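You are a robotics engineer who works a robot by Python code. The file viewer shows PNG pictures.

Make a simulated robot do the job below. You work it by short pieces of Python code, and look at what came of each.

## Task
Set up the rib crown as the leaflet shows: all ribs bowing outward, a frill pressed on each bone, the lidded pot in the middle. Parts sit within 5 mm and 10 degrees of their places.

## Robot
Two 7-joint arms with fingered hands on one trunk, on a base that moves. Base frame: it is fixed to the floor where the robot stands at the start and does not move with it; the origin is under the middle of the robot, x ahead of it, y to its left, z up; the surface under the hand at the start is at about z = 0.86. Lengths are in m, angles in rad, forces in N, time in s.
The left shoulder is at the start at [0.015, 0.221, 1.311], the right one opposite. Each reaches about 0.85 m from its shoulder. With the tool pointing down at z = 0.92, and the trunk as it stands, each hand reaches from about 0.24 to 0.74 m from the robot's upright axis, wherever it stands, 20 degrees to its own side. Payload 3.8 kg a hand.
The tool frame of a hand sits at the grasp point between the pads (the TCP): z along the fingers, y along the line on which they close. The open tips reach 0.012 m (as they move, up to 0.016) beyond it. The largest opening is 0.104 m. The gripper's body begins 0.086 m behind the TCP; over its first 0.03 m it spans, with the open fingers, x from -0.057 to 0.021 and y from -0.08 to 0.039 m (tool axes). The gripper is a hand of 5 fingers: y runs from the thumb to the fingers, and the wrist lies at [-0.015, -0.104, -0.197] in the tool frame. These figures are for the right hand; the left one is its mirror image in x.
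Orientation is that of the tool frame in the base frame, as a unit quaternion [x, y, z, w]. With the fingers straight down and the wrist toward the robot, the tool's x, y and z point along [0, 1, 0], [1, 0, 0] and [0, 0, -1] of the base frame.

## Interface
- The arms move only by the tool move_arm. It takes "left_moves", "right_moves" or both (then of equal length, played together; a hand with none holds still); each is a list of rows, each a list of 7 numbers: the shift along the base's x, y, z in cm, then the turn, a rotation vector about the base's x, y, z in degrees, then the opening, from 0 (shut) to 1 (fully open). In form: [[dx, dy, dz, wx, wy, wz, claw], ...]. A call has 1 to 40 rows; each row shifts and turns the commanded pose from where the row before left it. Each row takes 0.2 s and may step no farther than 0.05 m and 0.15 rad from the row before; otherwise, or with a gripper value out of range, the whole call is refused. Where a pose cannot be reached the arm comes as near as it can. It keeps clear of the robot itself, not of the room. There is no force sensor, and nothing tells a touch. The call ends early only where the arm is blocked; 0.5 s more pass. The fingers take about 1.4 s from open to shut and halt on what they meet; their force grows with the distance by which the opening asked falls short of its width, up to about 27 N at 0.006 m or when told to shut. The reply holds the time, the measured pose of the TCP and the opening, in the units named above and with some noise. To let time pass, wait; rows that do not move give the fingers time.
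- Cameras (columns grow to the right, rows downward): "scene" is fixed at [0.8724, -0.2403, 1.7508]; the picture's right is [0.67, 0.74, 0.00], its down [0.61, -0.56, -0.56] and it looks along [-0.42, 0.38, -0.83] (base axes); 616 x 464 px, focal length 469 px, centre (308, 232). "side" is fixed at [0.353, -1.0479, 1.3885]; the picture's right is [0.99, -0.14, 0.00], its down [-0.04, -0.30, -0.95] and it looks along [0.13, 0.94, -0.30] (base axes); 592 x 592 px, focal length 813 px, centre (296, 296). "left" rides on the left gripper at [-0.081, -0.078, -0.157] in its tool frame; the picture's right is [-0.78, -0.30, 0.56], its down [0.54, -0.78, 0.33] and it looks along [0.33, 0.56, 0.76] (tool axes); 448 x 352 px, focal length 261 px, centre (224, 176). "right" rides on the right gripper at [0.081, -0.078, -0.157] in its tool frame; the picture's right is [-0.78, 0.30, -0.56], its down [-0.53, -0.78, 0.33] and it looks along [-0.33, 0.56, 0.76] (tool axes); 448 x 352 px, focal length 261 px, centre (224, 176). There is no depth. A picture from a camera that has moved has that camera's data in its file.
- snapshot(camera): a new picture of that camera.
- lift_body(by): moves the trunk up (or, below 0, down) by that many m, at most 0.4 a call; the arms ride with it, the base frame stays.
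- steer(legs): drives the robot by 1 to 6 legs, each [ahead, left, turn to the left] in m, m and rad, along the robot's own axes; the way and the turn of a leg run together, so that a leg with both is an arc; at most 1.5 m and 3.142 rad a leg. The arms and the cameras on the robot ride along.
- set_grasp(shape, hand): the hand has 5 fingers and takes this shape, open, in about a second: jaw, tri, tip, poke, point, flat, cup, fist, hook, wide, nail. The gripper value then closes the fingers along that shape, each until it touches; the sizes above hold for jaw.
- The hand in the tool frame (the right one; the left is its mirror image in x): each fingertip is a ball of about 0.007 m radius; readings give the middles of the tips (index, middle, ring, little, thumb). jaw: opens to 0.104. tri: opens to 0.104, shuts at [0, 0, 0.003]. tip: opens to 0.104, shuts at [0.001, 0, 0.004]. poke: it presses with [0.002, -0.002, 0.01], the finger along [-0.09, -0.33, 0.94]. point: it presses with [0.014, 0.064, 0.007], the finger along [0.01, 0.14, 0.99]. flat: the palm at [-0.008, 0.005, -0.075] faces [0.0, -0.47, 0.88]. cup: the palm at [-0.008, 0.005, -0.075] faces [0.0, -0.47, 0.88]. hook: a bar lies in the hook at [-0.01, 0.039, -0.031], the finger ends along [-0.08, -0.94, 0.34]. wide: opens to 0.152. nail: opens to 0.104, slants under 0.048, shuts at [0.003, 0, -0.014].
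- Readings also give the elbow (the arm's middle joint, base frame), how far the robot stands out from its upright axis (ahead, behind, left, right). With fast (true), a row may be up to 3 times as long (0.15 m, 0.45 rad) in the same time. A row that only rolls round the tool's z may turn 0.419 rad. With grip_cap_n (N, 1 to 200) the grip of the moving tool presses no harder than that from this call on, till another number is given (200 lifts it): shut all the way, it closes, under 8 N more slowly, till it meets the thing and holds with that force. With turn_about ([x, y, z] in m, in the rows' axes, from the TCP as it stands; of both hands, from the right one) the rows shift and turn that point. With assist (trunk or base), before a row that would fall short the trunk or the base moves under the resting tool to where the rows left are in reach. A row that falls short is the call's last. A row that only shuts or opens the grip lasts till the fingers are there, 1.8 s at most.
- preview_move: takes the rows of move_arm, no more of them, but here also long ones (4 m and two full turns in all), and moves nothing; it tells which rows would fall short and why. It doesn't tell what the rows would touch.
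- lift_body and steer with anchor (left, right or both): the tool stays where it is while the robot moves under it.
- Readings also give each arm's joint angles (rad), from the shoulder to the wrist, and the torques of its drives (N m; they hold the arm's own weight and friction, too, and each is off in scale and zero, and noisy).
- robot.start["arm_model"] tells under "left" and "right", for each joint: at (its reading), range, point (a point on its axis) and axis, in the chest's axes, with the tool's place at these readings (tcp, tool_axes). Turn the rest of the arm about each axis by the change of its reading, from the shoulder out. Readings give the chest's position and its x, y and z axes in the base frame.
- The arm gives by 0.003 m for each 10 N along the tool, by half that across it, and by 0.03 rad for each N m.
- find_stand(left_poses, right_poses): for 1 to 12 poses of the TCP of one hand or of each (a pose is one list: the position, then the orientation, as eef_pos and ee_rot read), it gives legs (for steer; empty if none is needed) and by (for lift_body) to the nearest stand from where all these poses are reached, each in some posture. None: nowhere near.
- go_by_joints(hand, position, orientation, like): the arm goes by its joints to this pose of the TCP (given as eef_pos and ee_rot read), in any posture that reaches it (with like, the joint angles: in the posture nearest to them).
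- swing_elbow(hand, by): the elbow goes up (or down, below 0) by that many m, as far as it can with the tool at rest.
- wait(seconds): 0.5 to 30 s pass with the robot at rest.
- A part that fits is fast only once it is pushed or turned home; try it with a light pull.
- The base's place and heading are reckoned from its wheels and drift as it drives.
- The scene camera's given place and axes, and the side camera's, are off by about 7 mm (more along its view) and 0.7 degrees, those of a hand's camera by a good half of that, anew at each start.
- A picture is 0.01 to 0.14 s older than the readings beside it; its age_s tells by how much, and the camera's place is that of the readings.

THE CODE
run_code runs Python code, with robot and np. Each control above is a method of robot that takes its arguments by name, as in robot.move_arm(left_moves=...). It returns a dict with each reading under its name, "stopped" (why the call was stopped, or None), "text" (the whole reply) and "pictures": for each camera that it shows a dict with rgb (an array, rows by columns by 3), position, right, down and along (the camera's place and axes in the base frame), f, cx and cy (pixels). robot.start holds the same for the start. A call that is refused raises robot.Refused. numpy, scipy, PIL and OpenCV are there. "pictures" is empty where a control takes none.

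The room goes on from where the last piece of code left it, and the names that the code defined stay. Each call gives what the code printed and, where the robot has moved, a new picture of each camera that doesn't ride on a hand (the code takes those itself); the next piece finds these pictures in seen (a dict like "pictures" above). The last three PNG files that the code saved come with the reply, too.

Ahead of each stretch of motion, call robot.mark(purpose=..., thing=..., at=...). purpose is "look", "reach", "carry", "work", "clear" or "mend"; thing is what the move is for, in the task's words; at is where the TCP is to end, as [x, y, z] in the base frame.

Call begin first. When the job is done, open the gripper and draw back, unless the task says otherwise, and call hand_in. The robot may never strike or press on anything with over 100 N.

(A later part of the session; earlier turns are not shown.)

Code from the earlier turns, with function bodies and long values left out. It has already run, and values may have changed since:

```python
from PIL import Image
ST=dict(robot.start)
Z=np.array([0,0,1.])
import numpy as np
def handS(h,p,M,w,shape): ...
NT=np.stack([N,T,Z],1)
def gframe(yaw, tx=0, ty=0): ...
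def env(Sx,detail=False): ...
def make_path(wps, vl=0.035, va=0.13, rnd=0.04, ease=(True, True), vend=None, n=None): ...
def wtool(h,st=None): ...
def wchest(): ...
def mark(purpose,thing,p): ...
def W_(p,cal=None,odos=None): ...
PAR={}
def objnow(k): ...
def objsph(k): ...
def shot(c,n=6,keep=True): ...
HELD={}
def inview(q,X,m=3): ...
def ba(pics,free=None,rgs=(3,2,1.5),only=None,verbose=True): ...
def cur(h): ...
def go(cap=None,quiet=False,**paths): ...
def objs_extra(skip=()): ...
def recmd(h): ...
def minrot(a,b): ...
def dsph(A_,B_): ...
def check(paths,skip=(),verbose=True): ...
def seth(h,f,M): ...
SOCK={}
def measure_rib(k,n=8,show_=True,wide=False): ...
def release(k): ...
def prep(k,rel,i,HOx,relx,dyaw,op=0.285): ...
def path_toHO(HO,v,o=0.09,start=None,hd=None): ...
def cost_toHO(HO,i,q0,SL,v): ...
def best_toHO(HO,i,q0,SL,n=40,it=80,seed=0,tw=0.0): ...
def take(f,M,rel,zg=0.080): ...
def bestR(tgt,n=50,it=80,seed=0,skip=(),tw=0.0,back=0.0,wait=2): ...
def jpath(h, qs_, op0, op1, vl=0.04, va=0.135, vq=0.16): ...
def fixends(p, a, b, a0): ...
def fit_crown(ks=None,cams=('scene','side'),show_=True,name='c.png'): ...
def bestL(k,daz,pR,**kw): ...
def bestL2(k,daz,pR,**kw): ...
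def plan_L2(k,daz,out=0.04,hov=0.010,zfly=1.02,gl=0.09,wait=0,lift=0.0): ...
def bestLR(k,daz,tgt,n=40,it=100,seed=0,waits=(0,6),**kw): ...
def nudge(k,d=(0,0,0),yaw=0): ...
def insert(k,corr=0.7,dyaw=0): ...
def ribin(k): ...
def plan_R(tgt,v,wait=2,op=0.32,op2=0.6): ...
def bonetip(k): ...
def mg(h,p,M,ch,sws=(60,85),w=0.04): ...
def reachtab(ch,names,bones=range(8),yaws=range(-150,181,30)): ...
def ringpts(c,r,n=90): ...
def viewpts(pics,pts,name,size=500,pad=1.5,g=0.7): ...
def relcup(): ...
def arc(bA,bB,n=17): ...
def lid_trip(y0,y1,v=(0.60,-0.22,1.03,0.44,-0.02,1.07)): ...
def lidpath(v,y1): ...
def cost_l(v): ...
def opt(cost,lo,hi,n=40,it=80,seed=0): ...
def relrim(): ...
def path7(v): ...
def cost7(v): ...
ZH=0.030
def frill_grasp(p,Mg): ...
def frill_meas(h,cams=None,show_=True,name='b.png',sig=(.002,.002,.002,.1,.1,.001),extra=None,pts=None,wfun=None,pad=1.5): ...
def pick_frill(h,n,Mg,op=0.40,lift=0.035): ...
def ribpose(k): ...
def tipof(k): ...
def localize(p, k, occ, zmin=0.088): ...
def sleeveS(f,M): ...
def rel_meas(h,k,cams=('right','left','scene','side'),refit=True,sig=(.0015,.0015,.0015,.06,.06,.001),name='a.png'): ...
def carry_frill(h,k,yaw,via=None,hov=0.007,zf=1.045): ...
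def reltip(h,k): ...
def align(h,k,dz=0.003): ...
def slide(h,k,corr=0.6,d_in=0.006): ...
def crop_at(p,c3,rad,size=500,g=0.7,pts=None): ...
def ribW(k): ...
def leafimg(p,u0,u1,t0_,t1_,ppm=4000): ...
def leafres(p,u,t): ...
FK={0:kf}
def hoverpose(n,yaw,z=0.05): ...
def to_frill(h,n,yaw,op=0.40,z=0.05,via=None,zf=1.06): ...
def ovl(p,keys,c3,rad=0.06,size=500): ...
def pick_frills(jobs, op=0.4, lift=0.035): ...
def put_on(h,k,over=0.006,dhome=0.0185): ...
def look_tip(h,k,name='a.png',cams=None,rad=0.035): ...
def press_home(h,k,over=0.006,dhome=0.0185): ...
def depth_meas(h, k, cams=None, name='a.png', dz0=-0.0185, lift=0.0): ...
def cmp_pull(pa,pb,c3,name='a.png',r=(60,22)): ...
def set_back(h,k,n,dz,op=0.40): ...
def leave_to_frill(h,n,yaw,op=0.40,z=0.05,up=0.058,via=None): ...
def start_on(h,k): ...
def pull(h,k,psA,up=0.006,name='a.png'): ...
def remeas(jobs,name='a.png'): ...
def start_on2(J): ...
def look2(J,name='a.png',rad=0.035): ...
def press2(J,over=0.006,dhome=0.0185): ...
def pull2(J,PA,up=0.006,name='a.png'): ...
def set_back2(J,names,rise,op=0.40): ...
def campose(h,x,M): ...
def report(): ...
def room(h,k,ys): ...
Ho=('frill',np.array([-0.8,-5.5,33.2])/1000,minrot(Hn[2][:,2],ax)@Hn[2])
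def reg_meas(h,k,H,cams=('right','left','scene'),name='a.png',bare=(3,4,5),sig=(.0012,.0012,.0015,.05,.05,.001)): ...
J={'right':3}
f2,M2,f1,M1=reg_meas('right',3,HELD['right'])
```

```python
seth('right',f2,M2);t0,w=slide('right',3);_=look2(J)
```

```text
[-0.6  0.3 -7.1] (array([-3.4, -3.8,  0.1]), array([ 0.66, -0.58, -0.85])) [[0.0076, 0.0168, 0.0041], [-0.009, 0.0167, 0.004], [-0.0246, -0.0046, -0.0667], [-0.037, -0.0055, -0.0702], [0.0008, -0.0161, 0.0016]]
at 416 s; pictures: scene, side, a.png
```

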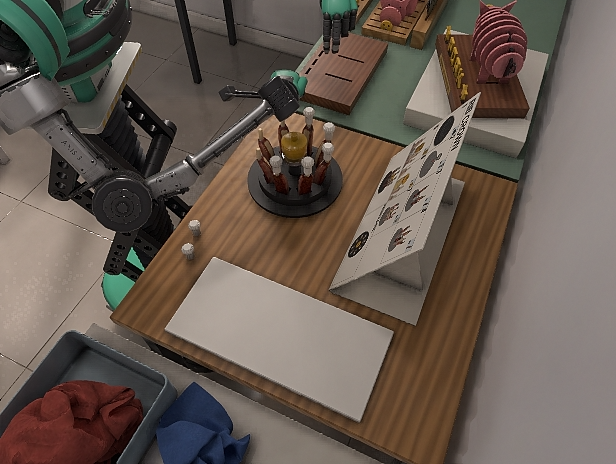

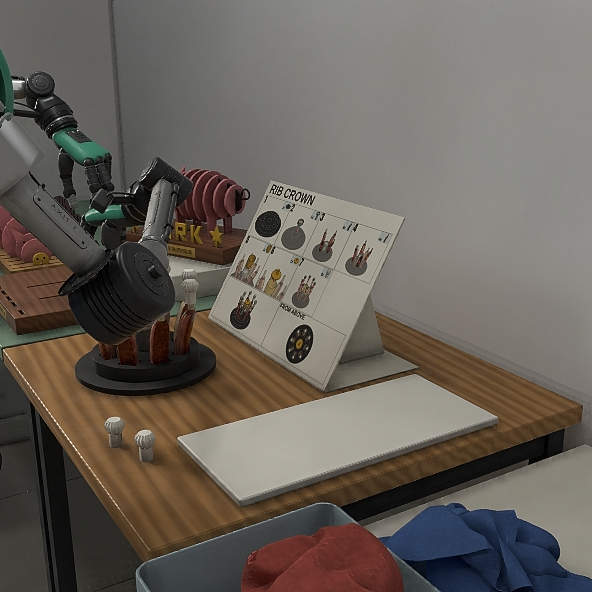

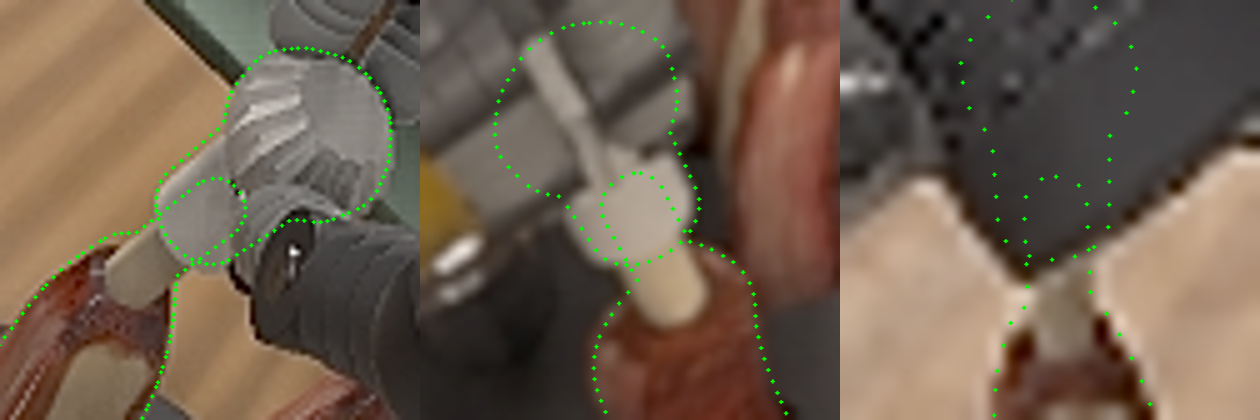

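```python
press2(J,over=0.007);PA=look2(J)
```

```text
right pressed [ -1.4   2.1 -21.2] (array([-1.8, -4.6, -5.6]), array([ 0.78, -0.22, -0.49])) cmd-meas z -4.6 0.0203
at 417 s; pictures: scene, side, a.png
```

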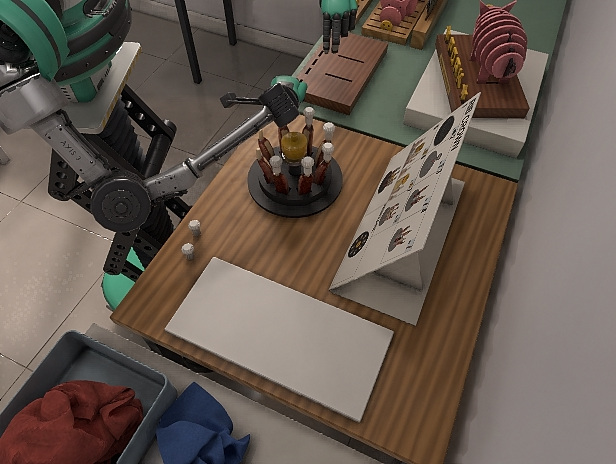

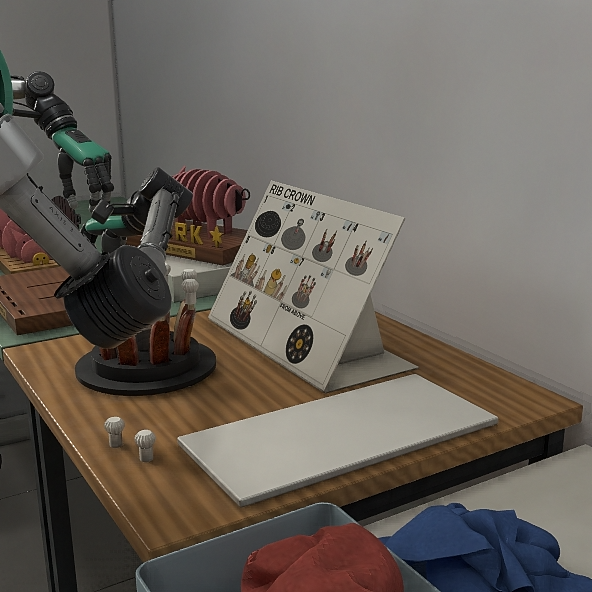

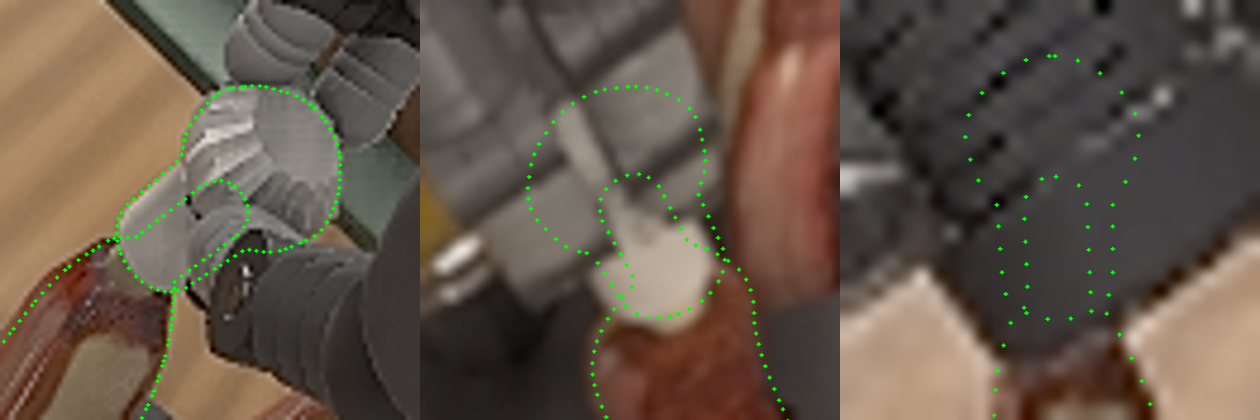

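```python
def pull1(h,k,PA,up=0.006,name='a.png'):
    lag=(wtool(h)[0]-cur(h)[0])[2];x,M_,o=cur(h);z0=wtool(h)[0][2];d=max(lag,0)+up;mark('work','frill',x+Z*d)
    go(**{h:[(x+Z*d*b,M_,o) for b in(0.3,0.75,1)]},quiet=True);rise=wtool(h)[0][2]-z0;print('rose',round(rise*1000,1),ST[h+'_grip_width'])
    PB={c:shot(c,8,False) for c in PA};c3=tipof(k)-Z*0.028
    Image.fromarray(np.vstack([np.hstack([ovl(P[c],[SOCK[k]],c3,0.04,420) if inview(W_(P[c]),c3[None])[0] else np.zeros((420,420,3),np.uint8) for c in PA]) for P in(PA,PB)])).save(name);return {h:rise},PB
rise,PB=pull1('right',3,PA)
```

```text
rose 7.1 0.0187
at 419 s; pictures: scene, side, a.png
```

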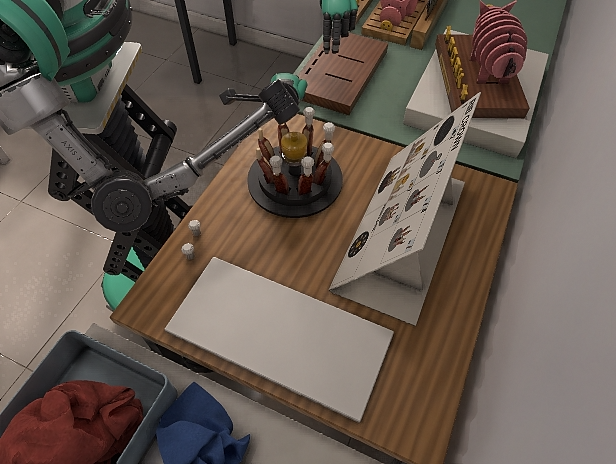

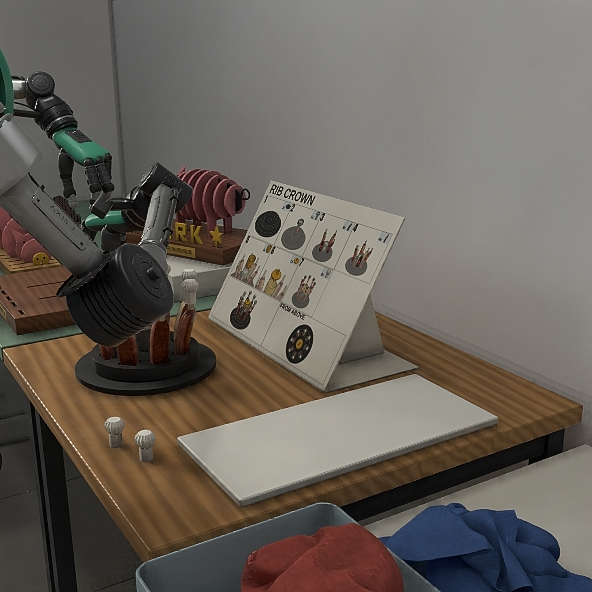

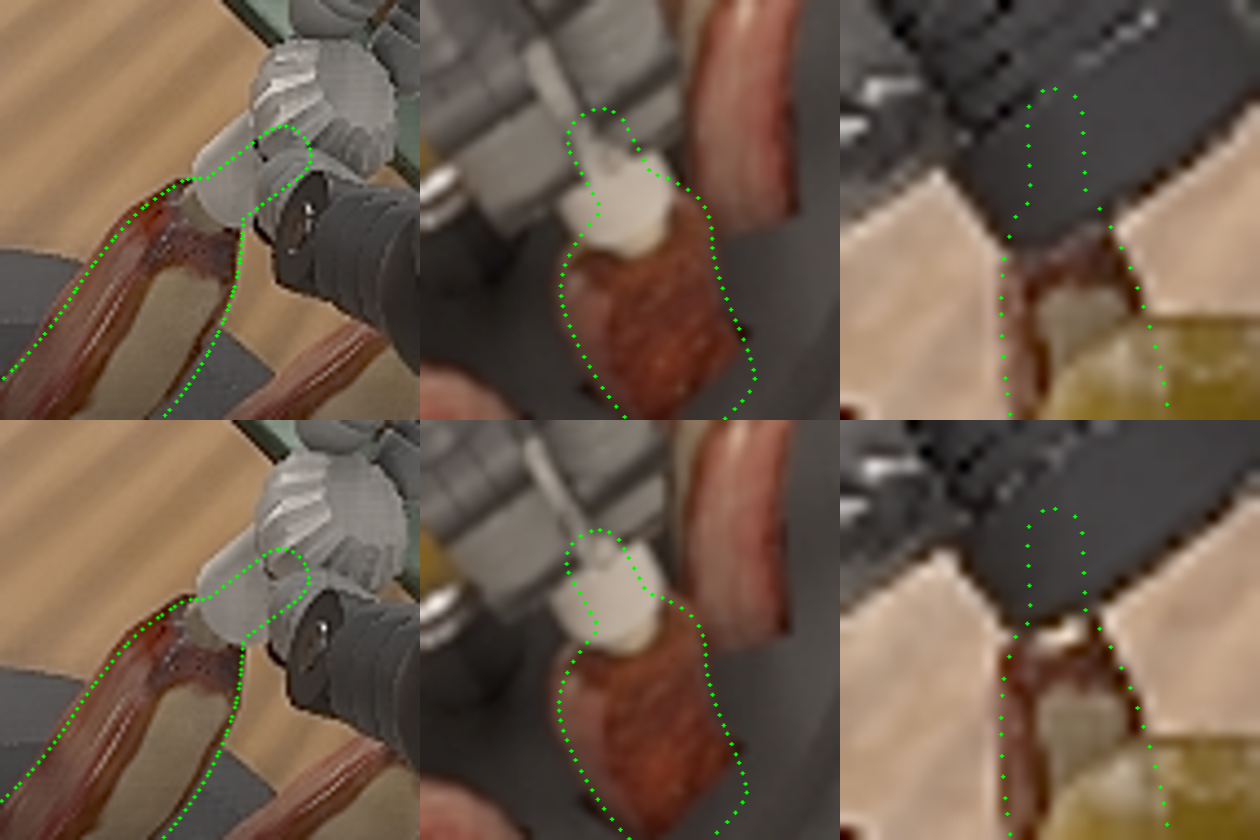

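```python
set_back2(J,{'right':'f0'},rise);PAR[FK[3]][2]=0.982
for y in(120,130):
    pr_=leave_to_frill('right','f1',y);print(y,check({'right':pr_},skip=[FK[3]]))
    Mg=gframe(y);c=frill_grasp(objnow(('f1',0))[1],Mg);print(objs_extra([('f1',0)])(handS('right',c,Mg,0.042,'tri'),0),mg('right',c,Mg,wchest(),sws=(55,)))
    S=objsph(FK[3]);print([round(dsph(handS('right',a,M,o*.104,'tri'),S),3) for a,M,o in pr_])
```

```text
right 14 {'parts': (0.023, 0), 'jm': (0.2, 9)} [-0.32  1.16 -0.24  2.23  1.51 -1.12 -1.25] 77
  hands apart min 0.102 at 1
120 True
{'parts': 0.012947928868156442, 'plate': 0.1357297314169758} 0.41422448454867267
[0.01, 0.025, 0.042, 0.049, 0.072, 0.103, 0.137, 0.172, 0.192, 0.211, 0.234, 0.238, 0.237, 0.237]
right 14 {'parts': (0.023, 0), 'jm': (0.247, 9)} [-0.18  1.12 -0.34  2.18  1.53 -1.26 -1.38] 74
  hands apart min 0.102 at 1
130 True
{'parts': 0.014827650917239288, 'plate': 0.13536348181579805} 0.4554081045616356
[0.01, 0.025, 0.042, 0.049, 0.073, 0.104, 0.139, 0.173, 0.189, 0.209, 0.23, 0.234, 0.233, 0.233]
at 422 s; pictures: scene, side
```

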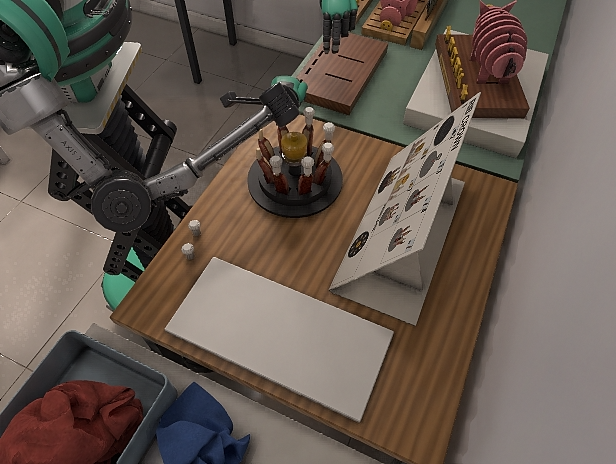

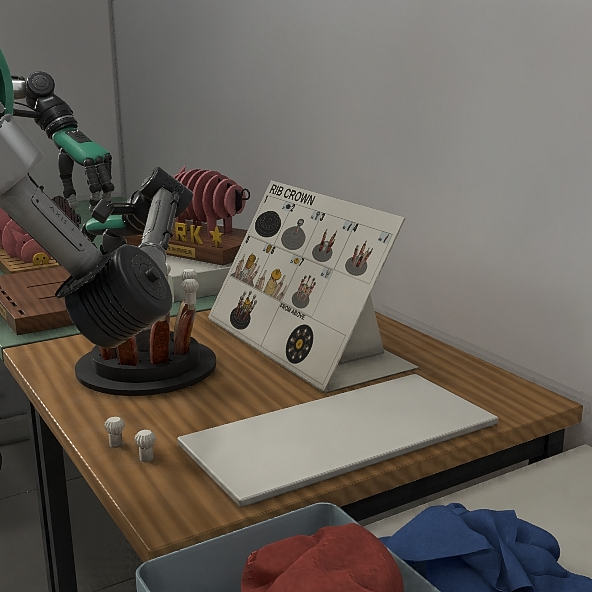

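```python
def frill_grasp(p,Mg): return p+Z*ZH-Mg[:,2]*0.0033-Mg[:,1]*0.0012
pr_=leave_to_frill('right','f1',130);mark('reach','frill',pr_[-1][0]);go(right=pr_)
remeas({'right':'f1'})
b=PAR[('f1',0)].copy();p=shot('right',8,False);ba([p],free=[('f1',0)],only=[('f1',0)]);d=PAR[('f1',0)]-b;print('right cam alone',np.round(d*1000,1));PAR[('f1',0)]=b+d*0.6
Mg=gframe(130);c=frill_grasp(objnow(('f1',0))[1],Mg)
print(check({'right':make_path([cur('right'),(c+Z*0.02,Mg,0.4),(c,Mg,0.4)],vl=0.022,rnd=0.008)},skip=[('f1',0)]))
```

```text
right t 425.2 ntz [ 0.2212 -0.1104  0.9455] w 0.0401 q [-0.19  1.1  -0.33  2.18  1.53 -1.27 -1.38] sw 73 chest z 1.3455
   err mm [-1.8  0.2  0.8] deg [ 0.18  0.37 -0.  ]
right 425.2 55 med 0.47 | scene 425.2 15 med 0.37 | side 425.2 53 med 0.20 | 
('f1', 0) [-0.3 -1.1  0. ] [0.1 0.2]
right 425.2 56 med 0.27 | 
right cam alone [-0.  -0.7]
right 5 {'table': (0.025, 4), 'parts': (0.013, 4), 'jm': (0.349, 0)} [-0.18  1.02 -0.42  2.06  1.44 -1.24 -1.47] 71
  hands apart min 0.394 at 0
True
at 425 s; pictures: scene, side, a.png
```

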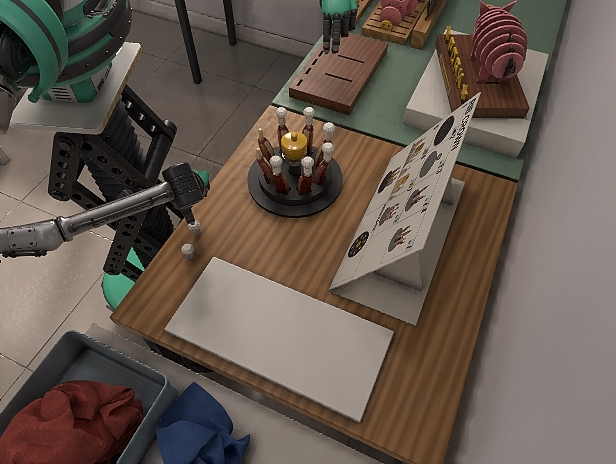

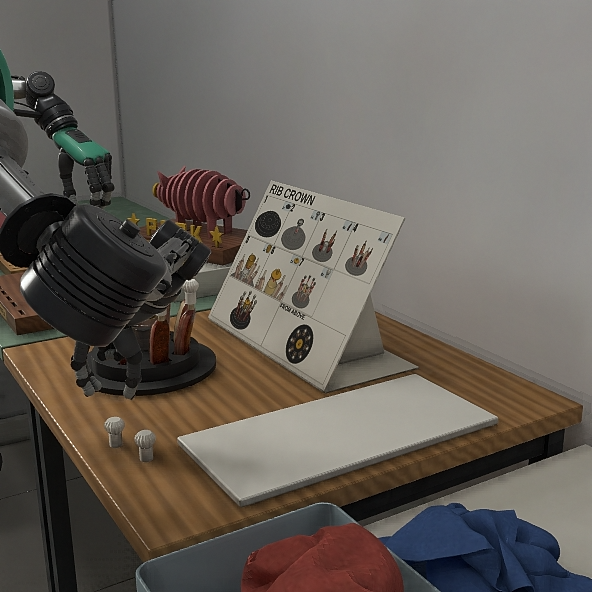

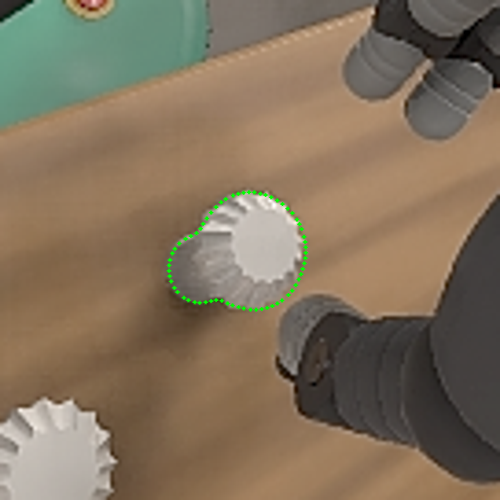

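```python
pick_frills({'right':('f1',Mg)})
_=frill_meas('right',name='b.png',sig=(.002,.002,.002,.15,.15,.001))
recmd('right');room('right',4,(100,110,120,130));pr_=carry_frill('right',4,120,hov=0.008);print(check({'right':pr_},skip=[SOCK[4]]))
```

```text
right head in tool [0.5 1.6 1.4]
0.0206 [[0.0079, 0.0155, 0.0038], [-0.0096, 0.016, 0.0027], [-0.0248, -0.0083, -0.0604], [-0.0357, -0.008, -0.0657], [0.001, -0.0183, 0.0022]]
0.0201 [[0.0079, 0.0155, 0.0038], [-0.0088, 0.0158, 0.0039], [-0.0248, -0.0045, -0.0662], [-0.0371, -0.0046, -0.071], [0.0005, -0.0187, 0.0029]]
in right origin [ 2.1  2.1 30.6] axis [-0.014 -0.034 -0.999] [('right', 56, 0.31), ('scene', 0, 0), ('side', 63, 0.13)] [0.2 0.5 0.3] [1.  0.7 0.1] [0.63, 0.63, 0.62, 0.62, 0.62]
100 mg 0.52 parts 0.013 arm 0.147
110 mg 0.58 parts 0.017 arm 0.141
120 mg 0.52 parts 0.018 arm 0.138
130 mg 0.45 parts 0.016 arm 0.137
right 12 {'parts': (0.033, 11), 'jm': (0.211, 2)} [ 0.62  0.44 -0.8   1.9   1.21 -1.51 -0.74] 43
  held clear [0.044 0.087 0.106 0.057 0.051 0.044]
  hands apart min 0.137 at 9
True
at 429 s; pictures: scene, side, b.png
```

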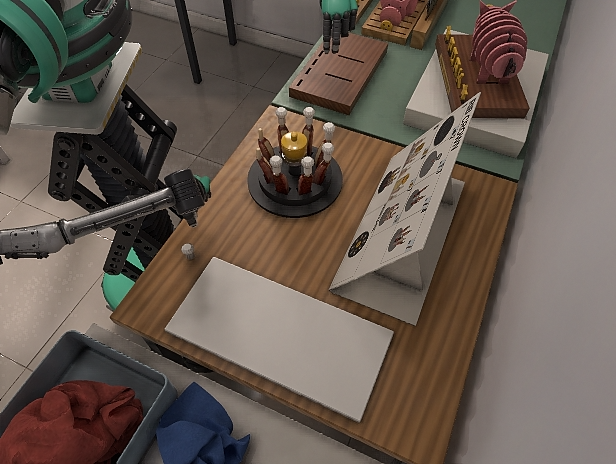

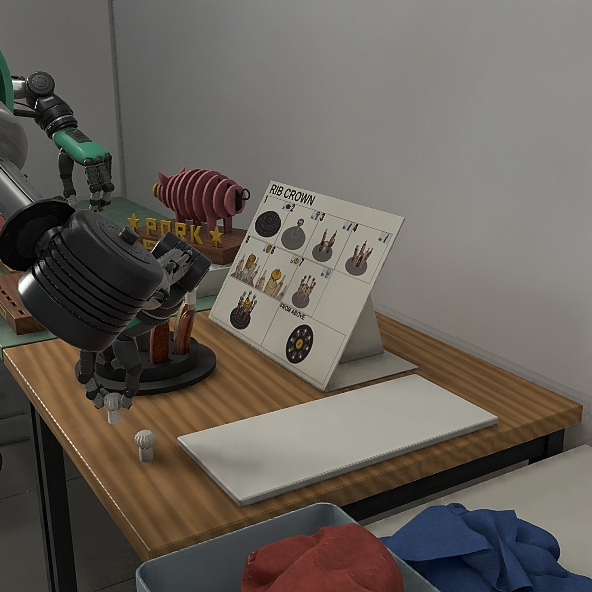

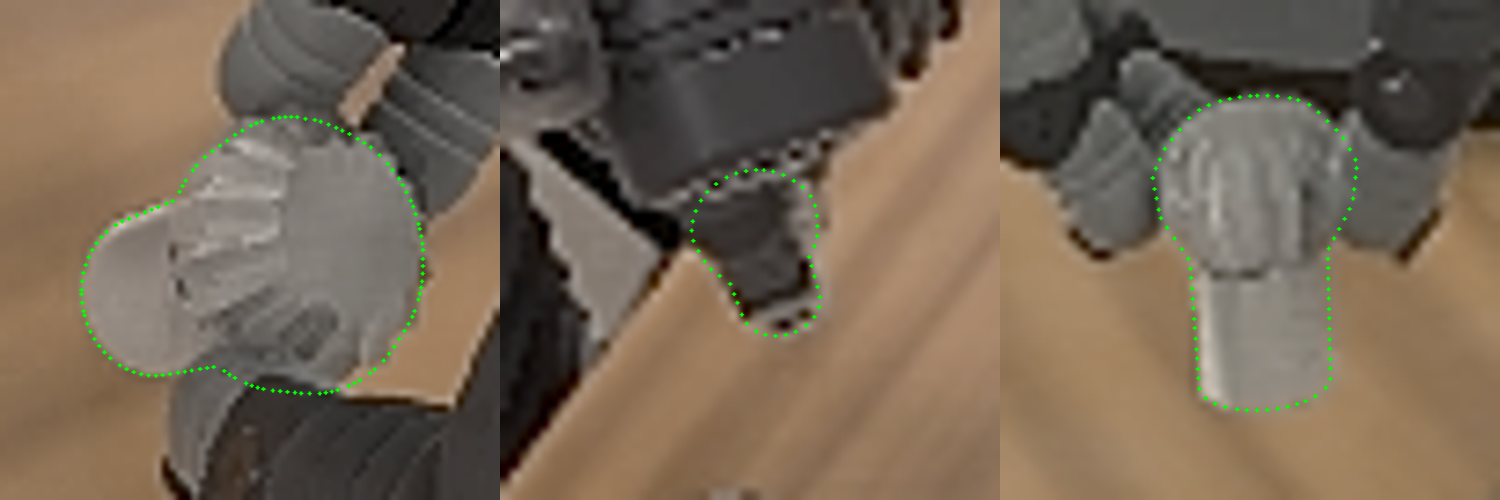

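```python
pr_=carry_frill('right',4,115,hov=0.008);assert check({'right':pr_},skip=[SOCK[4]],verbose=False)
mark('carry','frill',pr_[-1][0]);go(right=pr_)
Ho=HELD['right'];f2,M2,f1,M1=reg_meas('right',4,Ho)
```

```text
right t 432.3 ntz [0.2734 0.1272 1.0384] w 0.0198 q [ 0.6   0.46 -0.8   1.94  1.17 -1.47 -0.65] sw 43 chest z 1.3455
   err mm [-2.4  1.2 -1.6] deg [ 0.29 -0.06  0.18]
right 432.3 292 med 0.32 | left 432.3 559 med 0.39 | scene 432.3 479 med 0.18 | 
('cal', 'right') [ 1.2  1.4 -0.1 -0.2 -1.  -3.4]
('cal', 'left') [-1.6  1.   1.1  4.4  5.4 -3.8]
hand moved by [ 1.9 -0.1  0.2] prior rel tip [-1.5  2.5  6.8]
[('right', 61, 0.23), ('left', 9, 0.29), ('scene', 18, 0.3)] [0.53, 0.51, 0.5, 0.5, 0.5] rel tip [-2.2  1.9  7.4] axis [0.004 0.022 1.   ] tip [0.2749 0.125  1.0011]
at 432 s; pictures: scene, side, a.png
```

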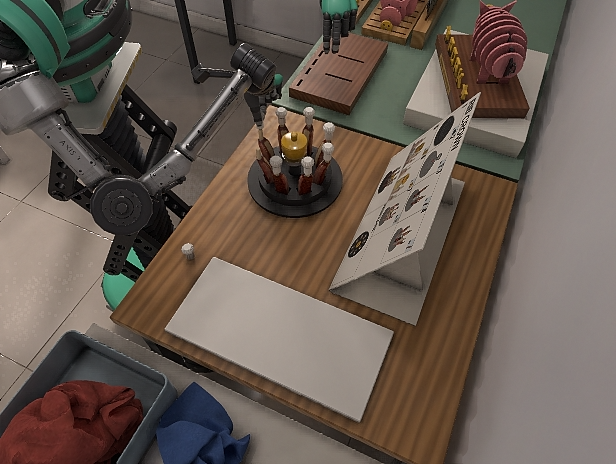

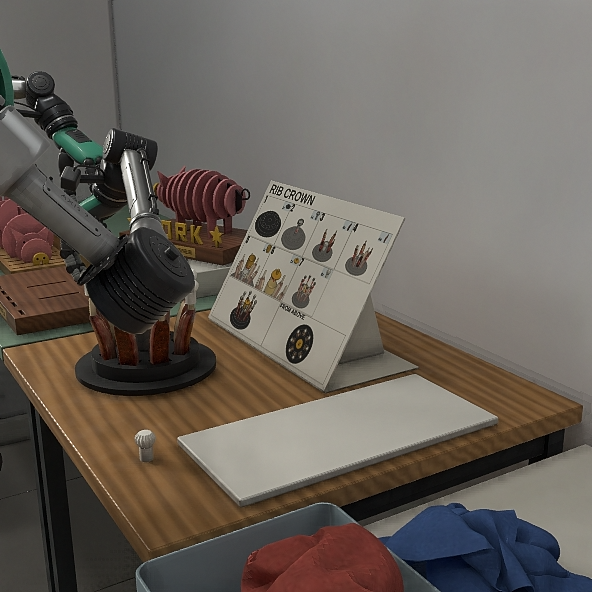

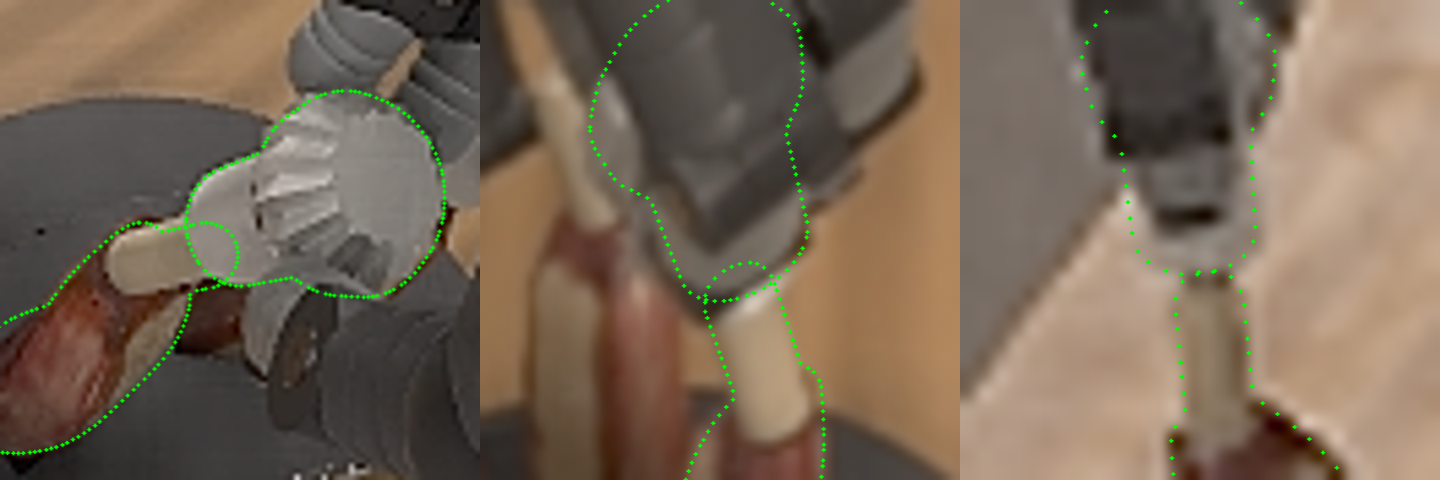

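```python
def line_up(h,k,dz=0.003):
    mark('work','frill',cur(h)[0]-Z*(reltip(h,k)[2]/1000+0.0185));align(h,k,dz)
Mm=minrot(M2[:,2],(M2[:,2]+M1[:,2])/np.linalg.norm(M2[:,2]+M1[:,2]))@M2
seth('right',f2*0.6+f1*0.4,Mm);line_up('right',4)
f2,M2,f1,M1=reg_meas('right',4,Ho)
```

```text
rel tip [ 2.2 -2.6  5.1]
right 433.4 283 med 0.34 | left 433.4 553 med 0.37 | scene 433.4 470 med 0.18 | 
('cal', 'right') [ 1.3  0.7  0.6  0.6 -3.4 -5.4]
('cal', 'left') [-1.5  1.3  1.1  4.7  5.  -4.1]
hand moved by [ 1.1  0.5 -0.2] prior rel tip [ 1.7 -1.6  3.8]
[('right', 53, 0.2), ('left', 15, 0.43), ('scene', 15, 0.49)] [0.48, 0.48, 0.47, 0.47, 0.46] rel tip [ 1.4 -1.   5.4] axis [ 0.016 -0.012  1.   ] tip [0.275  0.125  1.0016]
at 433 s; pictures: scene, side, a.png
```

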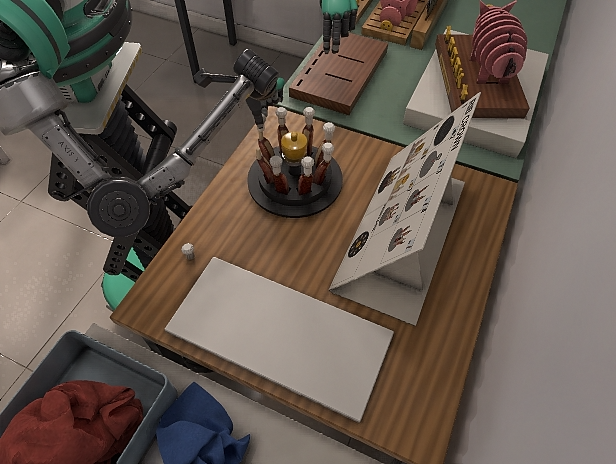

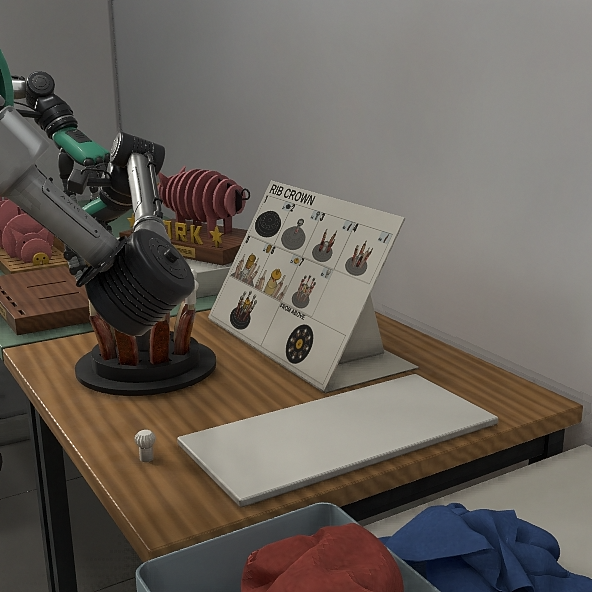

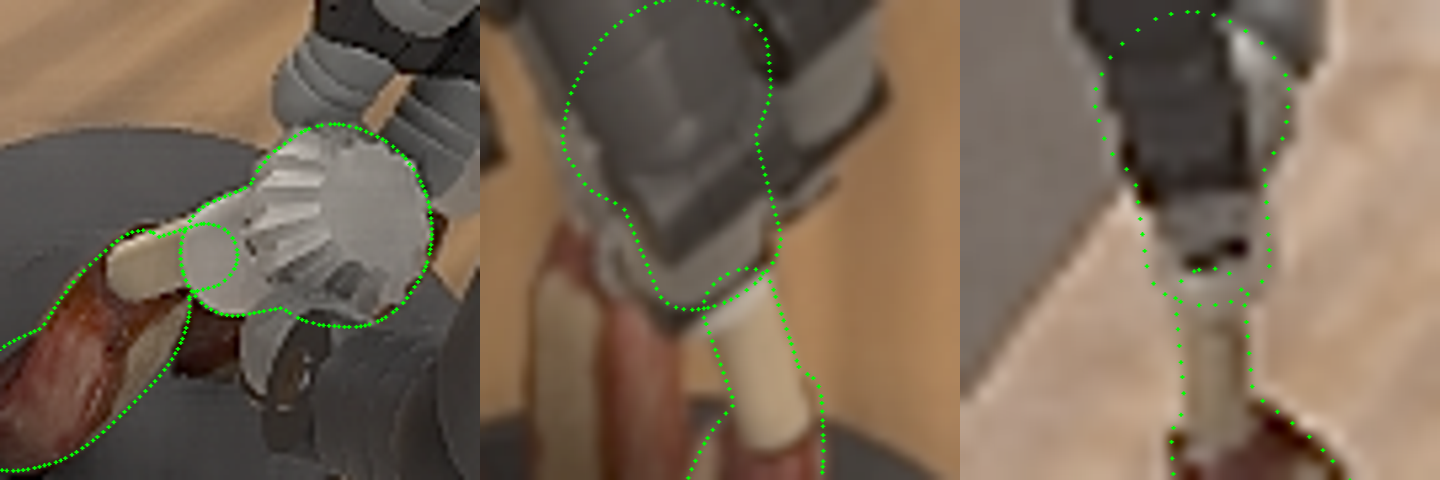

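```python
J={'right':4};seth('right',(f2+f1)/2,M2);t0,w=slide('right',4,corr=0.6);print('lag',np.round((wtool('right')[0]-cur('right')[0])@NT*1000,1));_=look2(J)
```

```text
[-0.9  0.7 -5.2] (array([-1.6, -4.6, -2. ]), array([ 1.11, -0.22, -0.39])) [[0.0079, 0.0155, 0.0038], [-0.0085, 0.0172, 0.0039], [-0.0248, -0.0045, -0.0662], [-0.0371, -0.0046, -0.071], [0.0001, -0.0192, 0.0035]]
lag [ 0.7 -1.3  2.9]
at 435 s; pictures: scene, side, a.png
```

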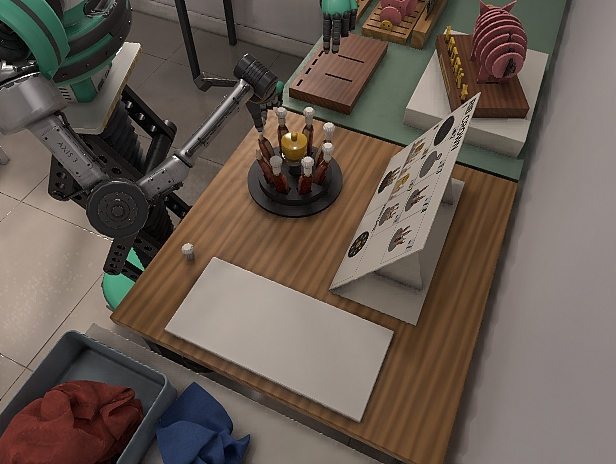

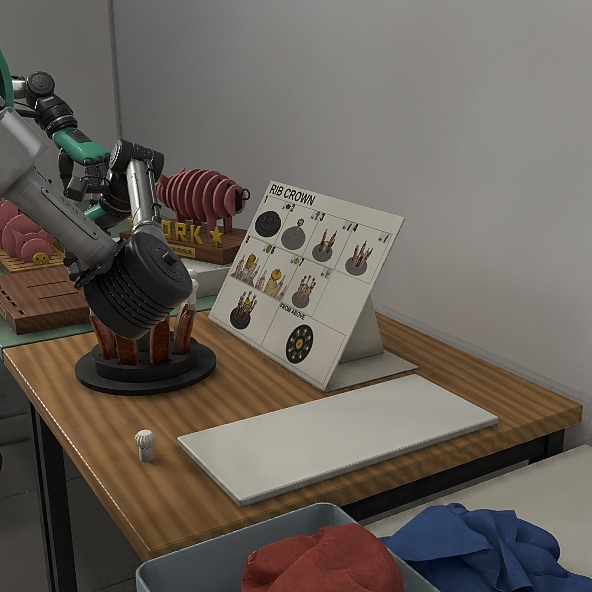

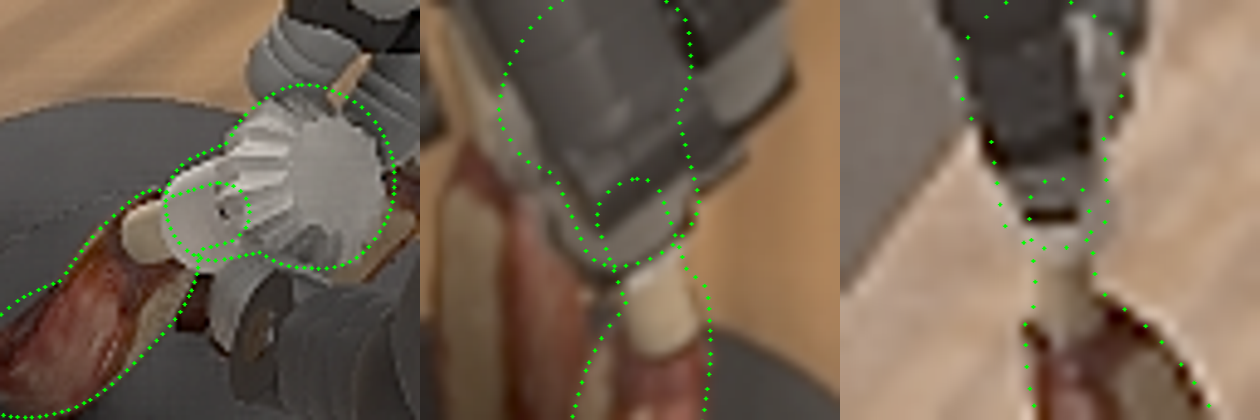

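```python
recmd('right');press2(J,over=0.006);PA=look2(J)
```

```text
right pressed [ -0.3   1.5 -25.8] (array([-0.1, -0.1,  0.5]), array([-0.01,  0.  ,  0.02])) cmd-meas z 1.3 0.0173
at 436 s; pictures: scene, side, a.png
```

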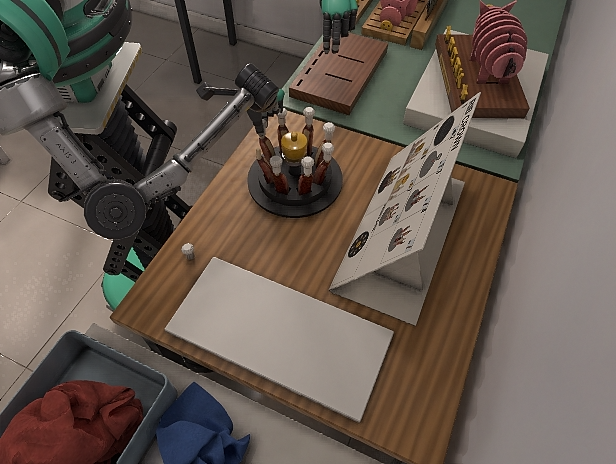

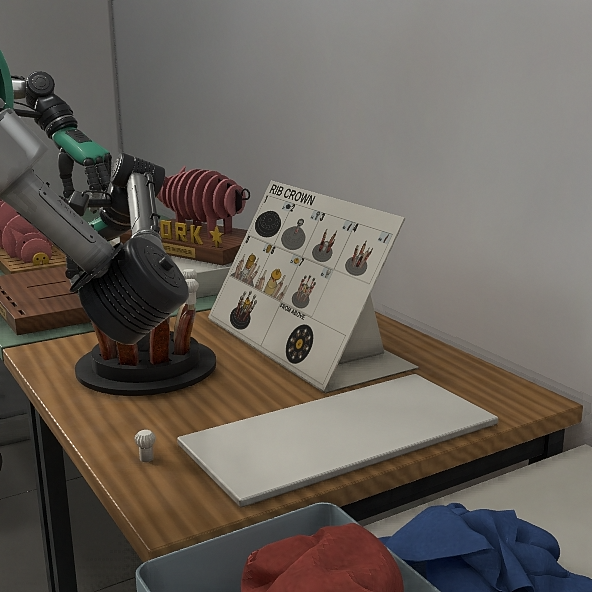

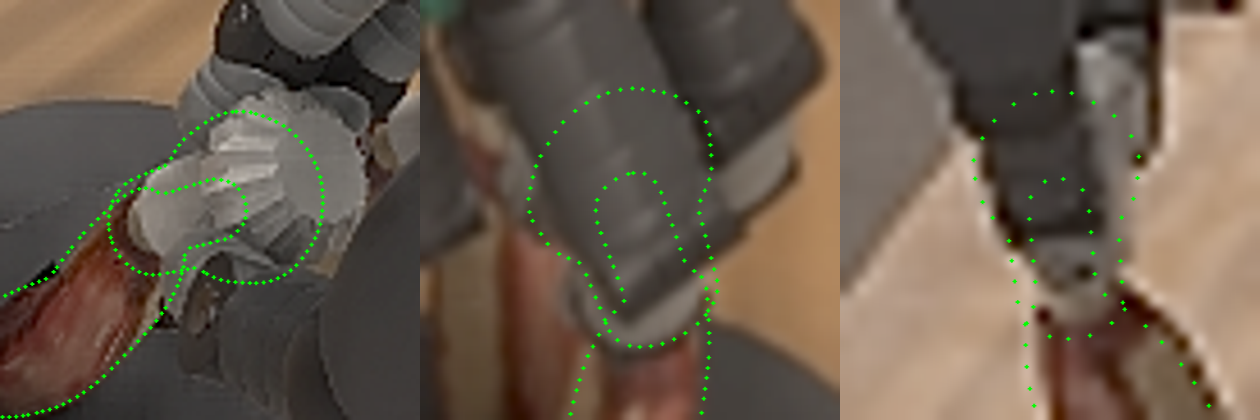

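```python
f,M,fr,Mr,_=depth_meas('right',4,name='b.png')
rise,PB=pull1('right',4,PA,up=0.009)
f,M,fr,Mr,_=depth_meas('right',4,name='c.png',lift=1)
```

```text
rib rise 2.1 (sig 1.5) frill rel tip [  1.1  -0.8 -21.9] frill foot z 0.9815 (sig 1.0) axis [0.012 0.059 0.998] [0.43, 0.42, 0.41, 0.41, 0.4]
rose 9.1 0.0193
rib rise 7.6 (sig 1.4) frill rel tip [ -0.5  -2.4 -19. ] frill foot z 0.9902 (sig 1.0) axis [0.017 0.055 0.998] [0.44, 0.43, 0.43, 0.42, 0.42]
at 437 s; pictures: scene, side, b.png, a.png, c.png
```

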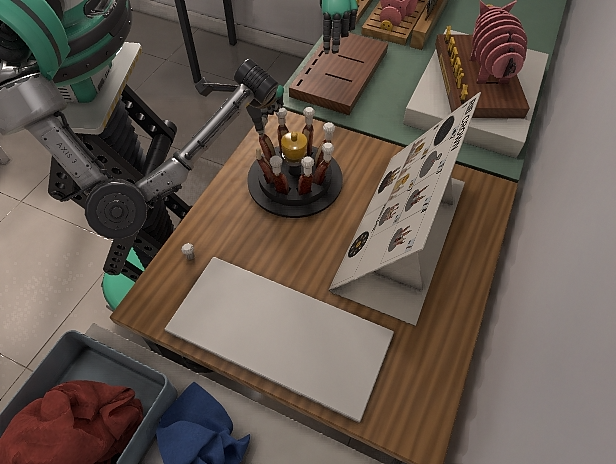

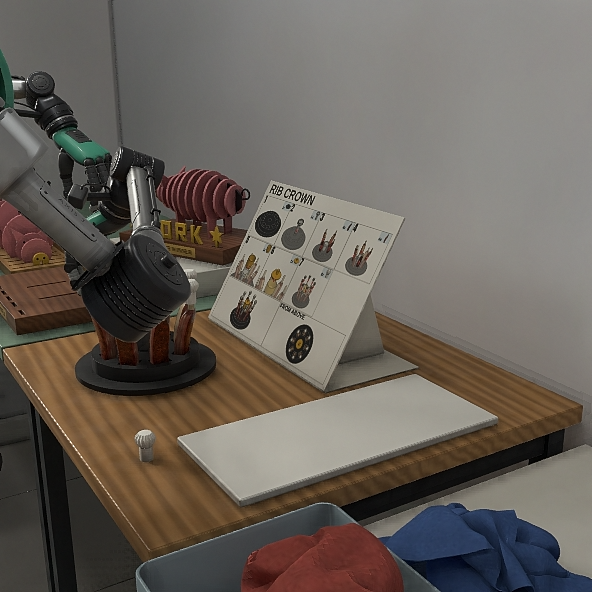

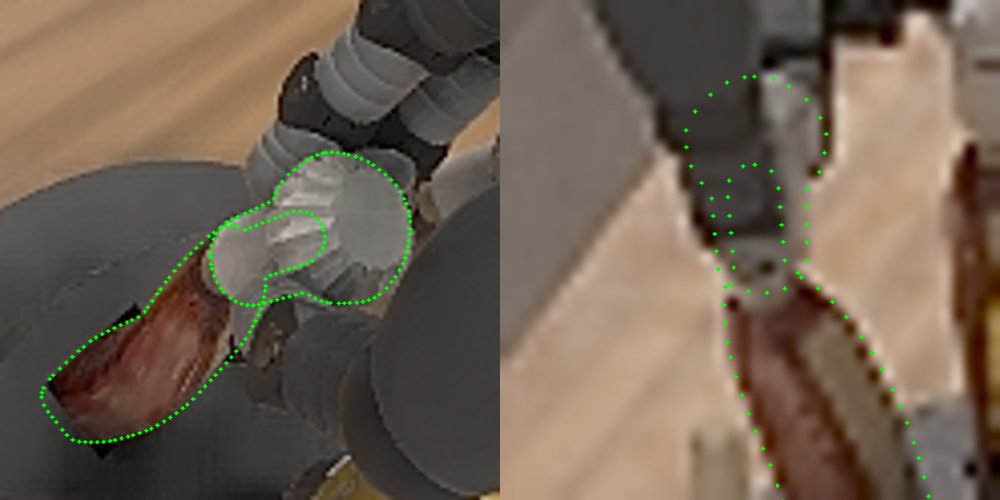

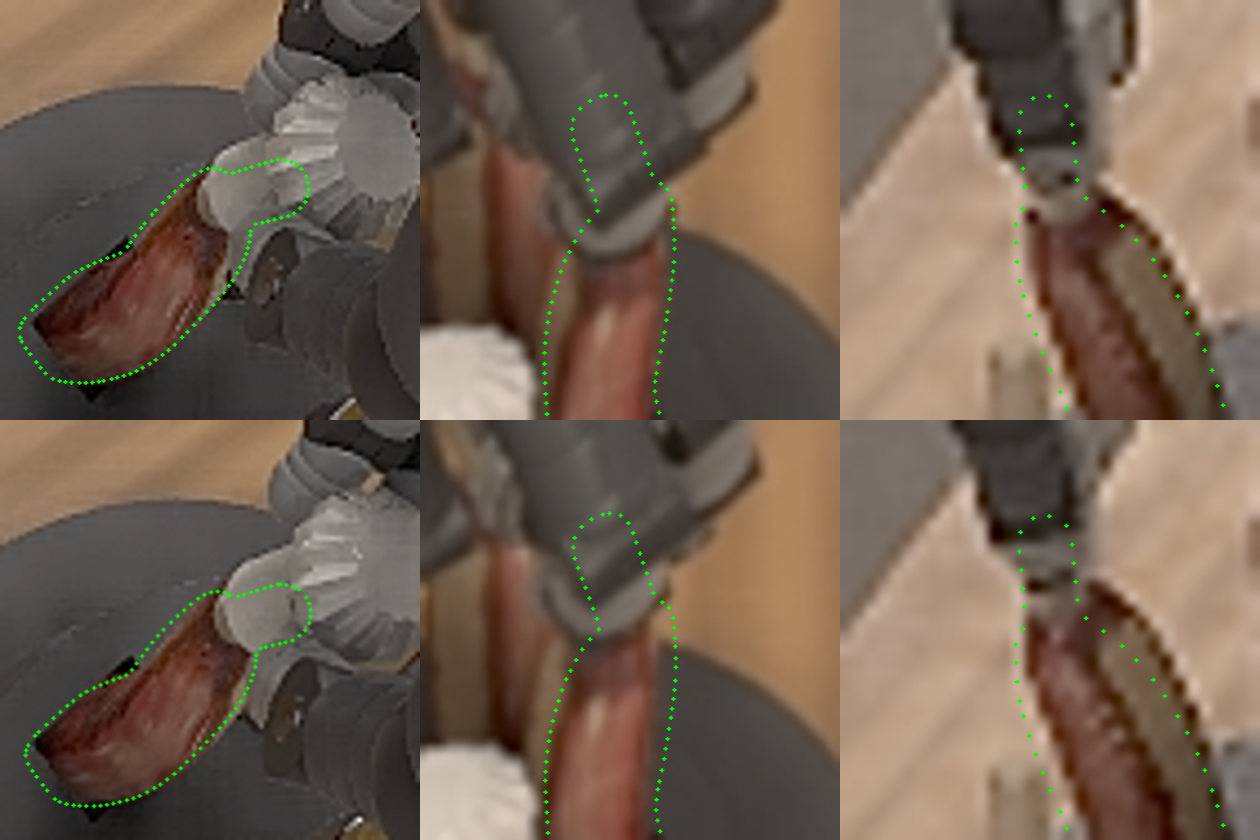

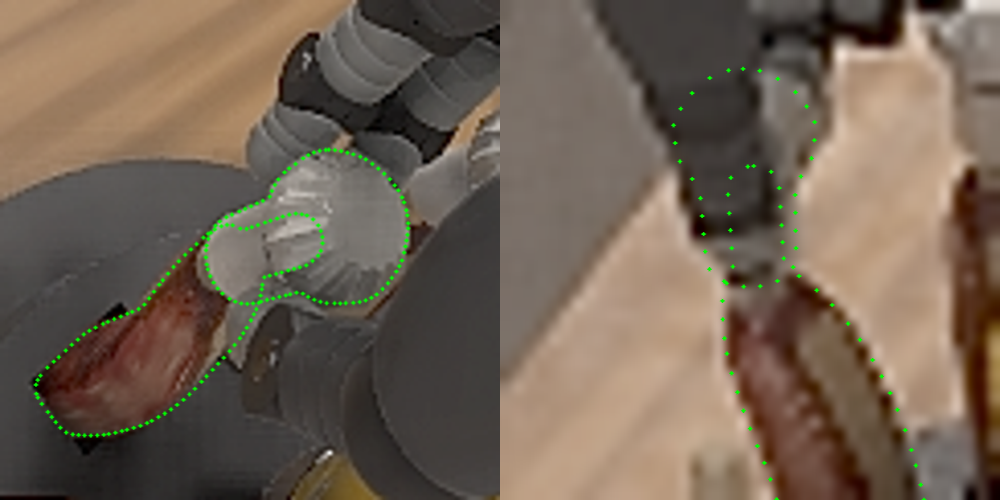

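```python
set_back2(J,{'right':'f1'},rise);PAR[FK[4]][2]=0.982
for y in(110,120,130):
    pr_=leave_to_frill('right','f2',y,up=0.062);print(y,check({'right':pr_},skip=[FK[4]]))
    Mg=gframe(y);c=frill_grasp(objnow(('f2',0))[1],Mg);print(mg('right',c,Mg,wchest(),sws=(70,)),env(handS('right',c,Mg,0.042,'tri')))
    S=objsph(FK[4]);print([round(dsph(handS('right',a,M,o*.104,'tri'),S),3) for a,M,o in pr_])
```

```text
right 14 {'parts': (0.019, 0), 'jm': (0.158, 7), '-dq': (-0.301, 8)} [-0.73  1.09  0.22  2.19  1.59 -1.13 -1.34] 81
  hands apart min 0.142 at 1
110 True
0.4531609576443336 0.024741534398137983
[0.007, 0.018, 0.029, 0.031, 0.055, 0.086, 0.12, 0.153, 0.174, 0.196, 0.222, 0.231, 0.232, 0.233]
right 14 {'parts': (0.019, 0), 'jm': (0.198, 7)} [-0.61  1.19  0.09  2.15  1.66 -1.17 -1.47] 84
  hands apart min 0.142 at 1
120 True
0.49283893675836543 0.024741534398137983
[0.007, 0.018, 0.029, 0.031, 0.055, 0.087, 0.121, 0.155, 0.176, 0.199, 0.225, 0.232, 0.231, 0.231]
right 14 {'parts': (0.019, 0), 'jm': (0.237, 7)} [-0.42  1.23 -0.08  2.11  1.69 -1.24 -1.58] 85
  hands apart min 0.142 at 1
130 True
0.5285078800177603 0.024741534398137983
[0.007, 0.018, 0.029, 0.031, 0.056, 0.088, 0.123, 0.158, 0.178, 0.199, 0.222, 0.227, 0.226, 0.225]
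at 440 s; pictures: scene, side
```

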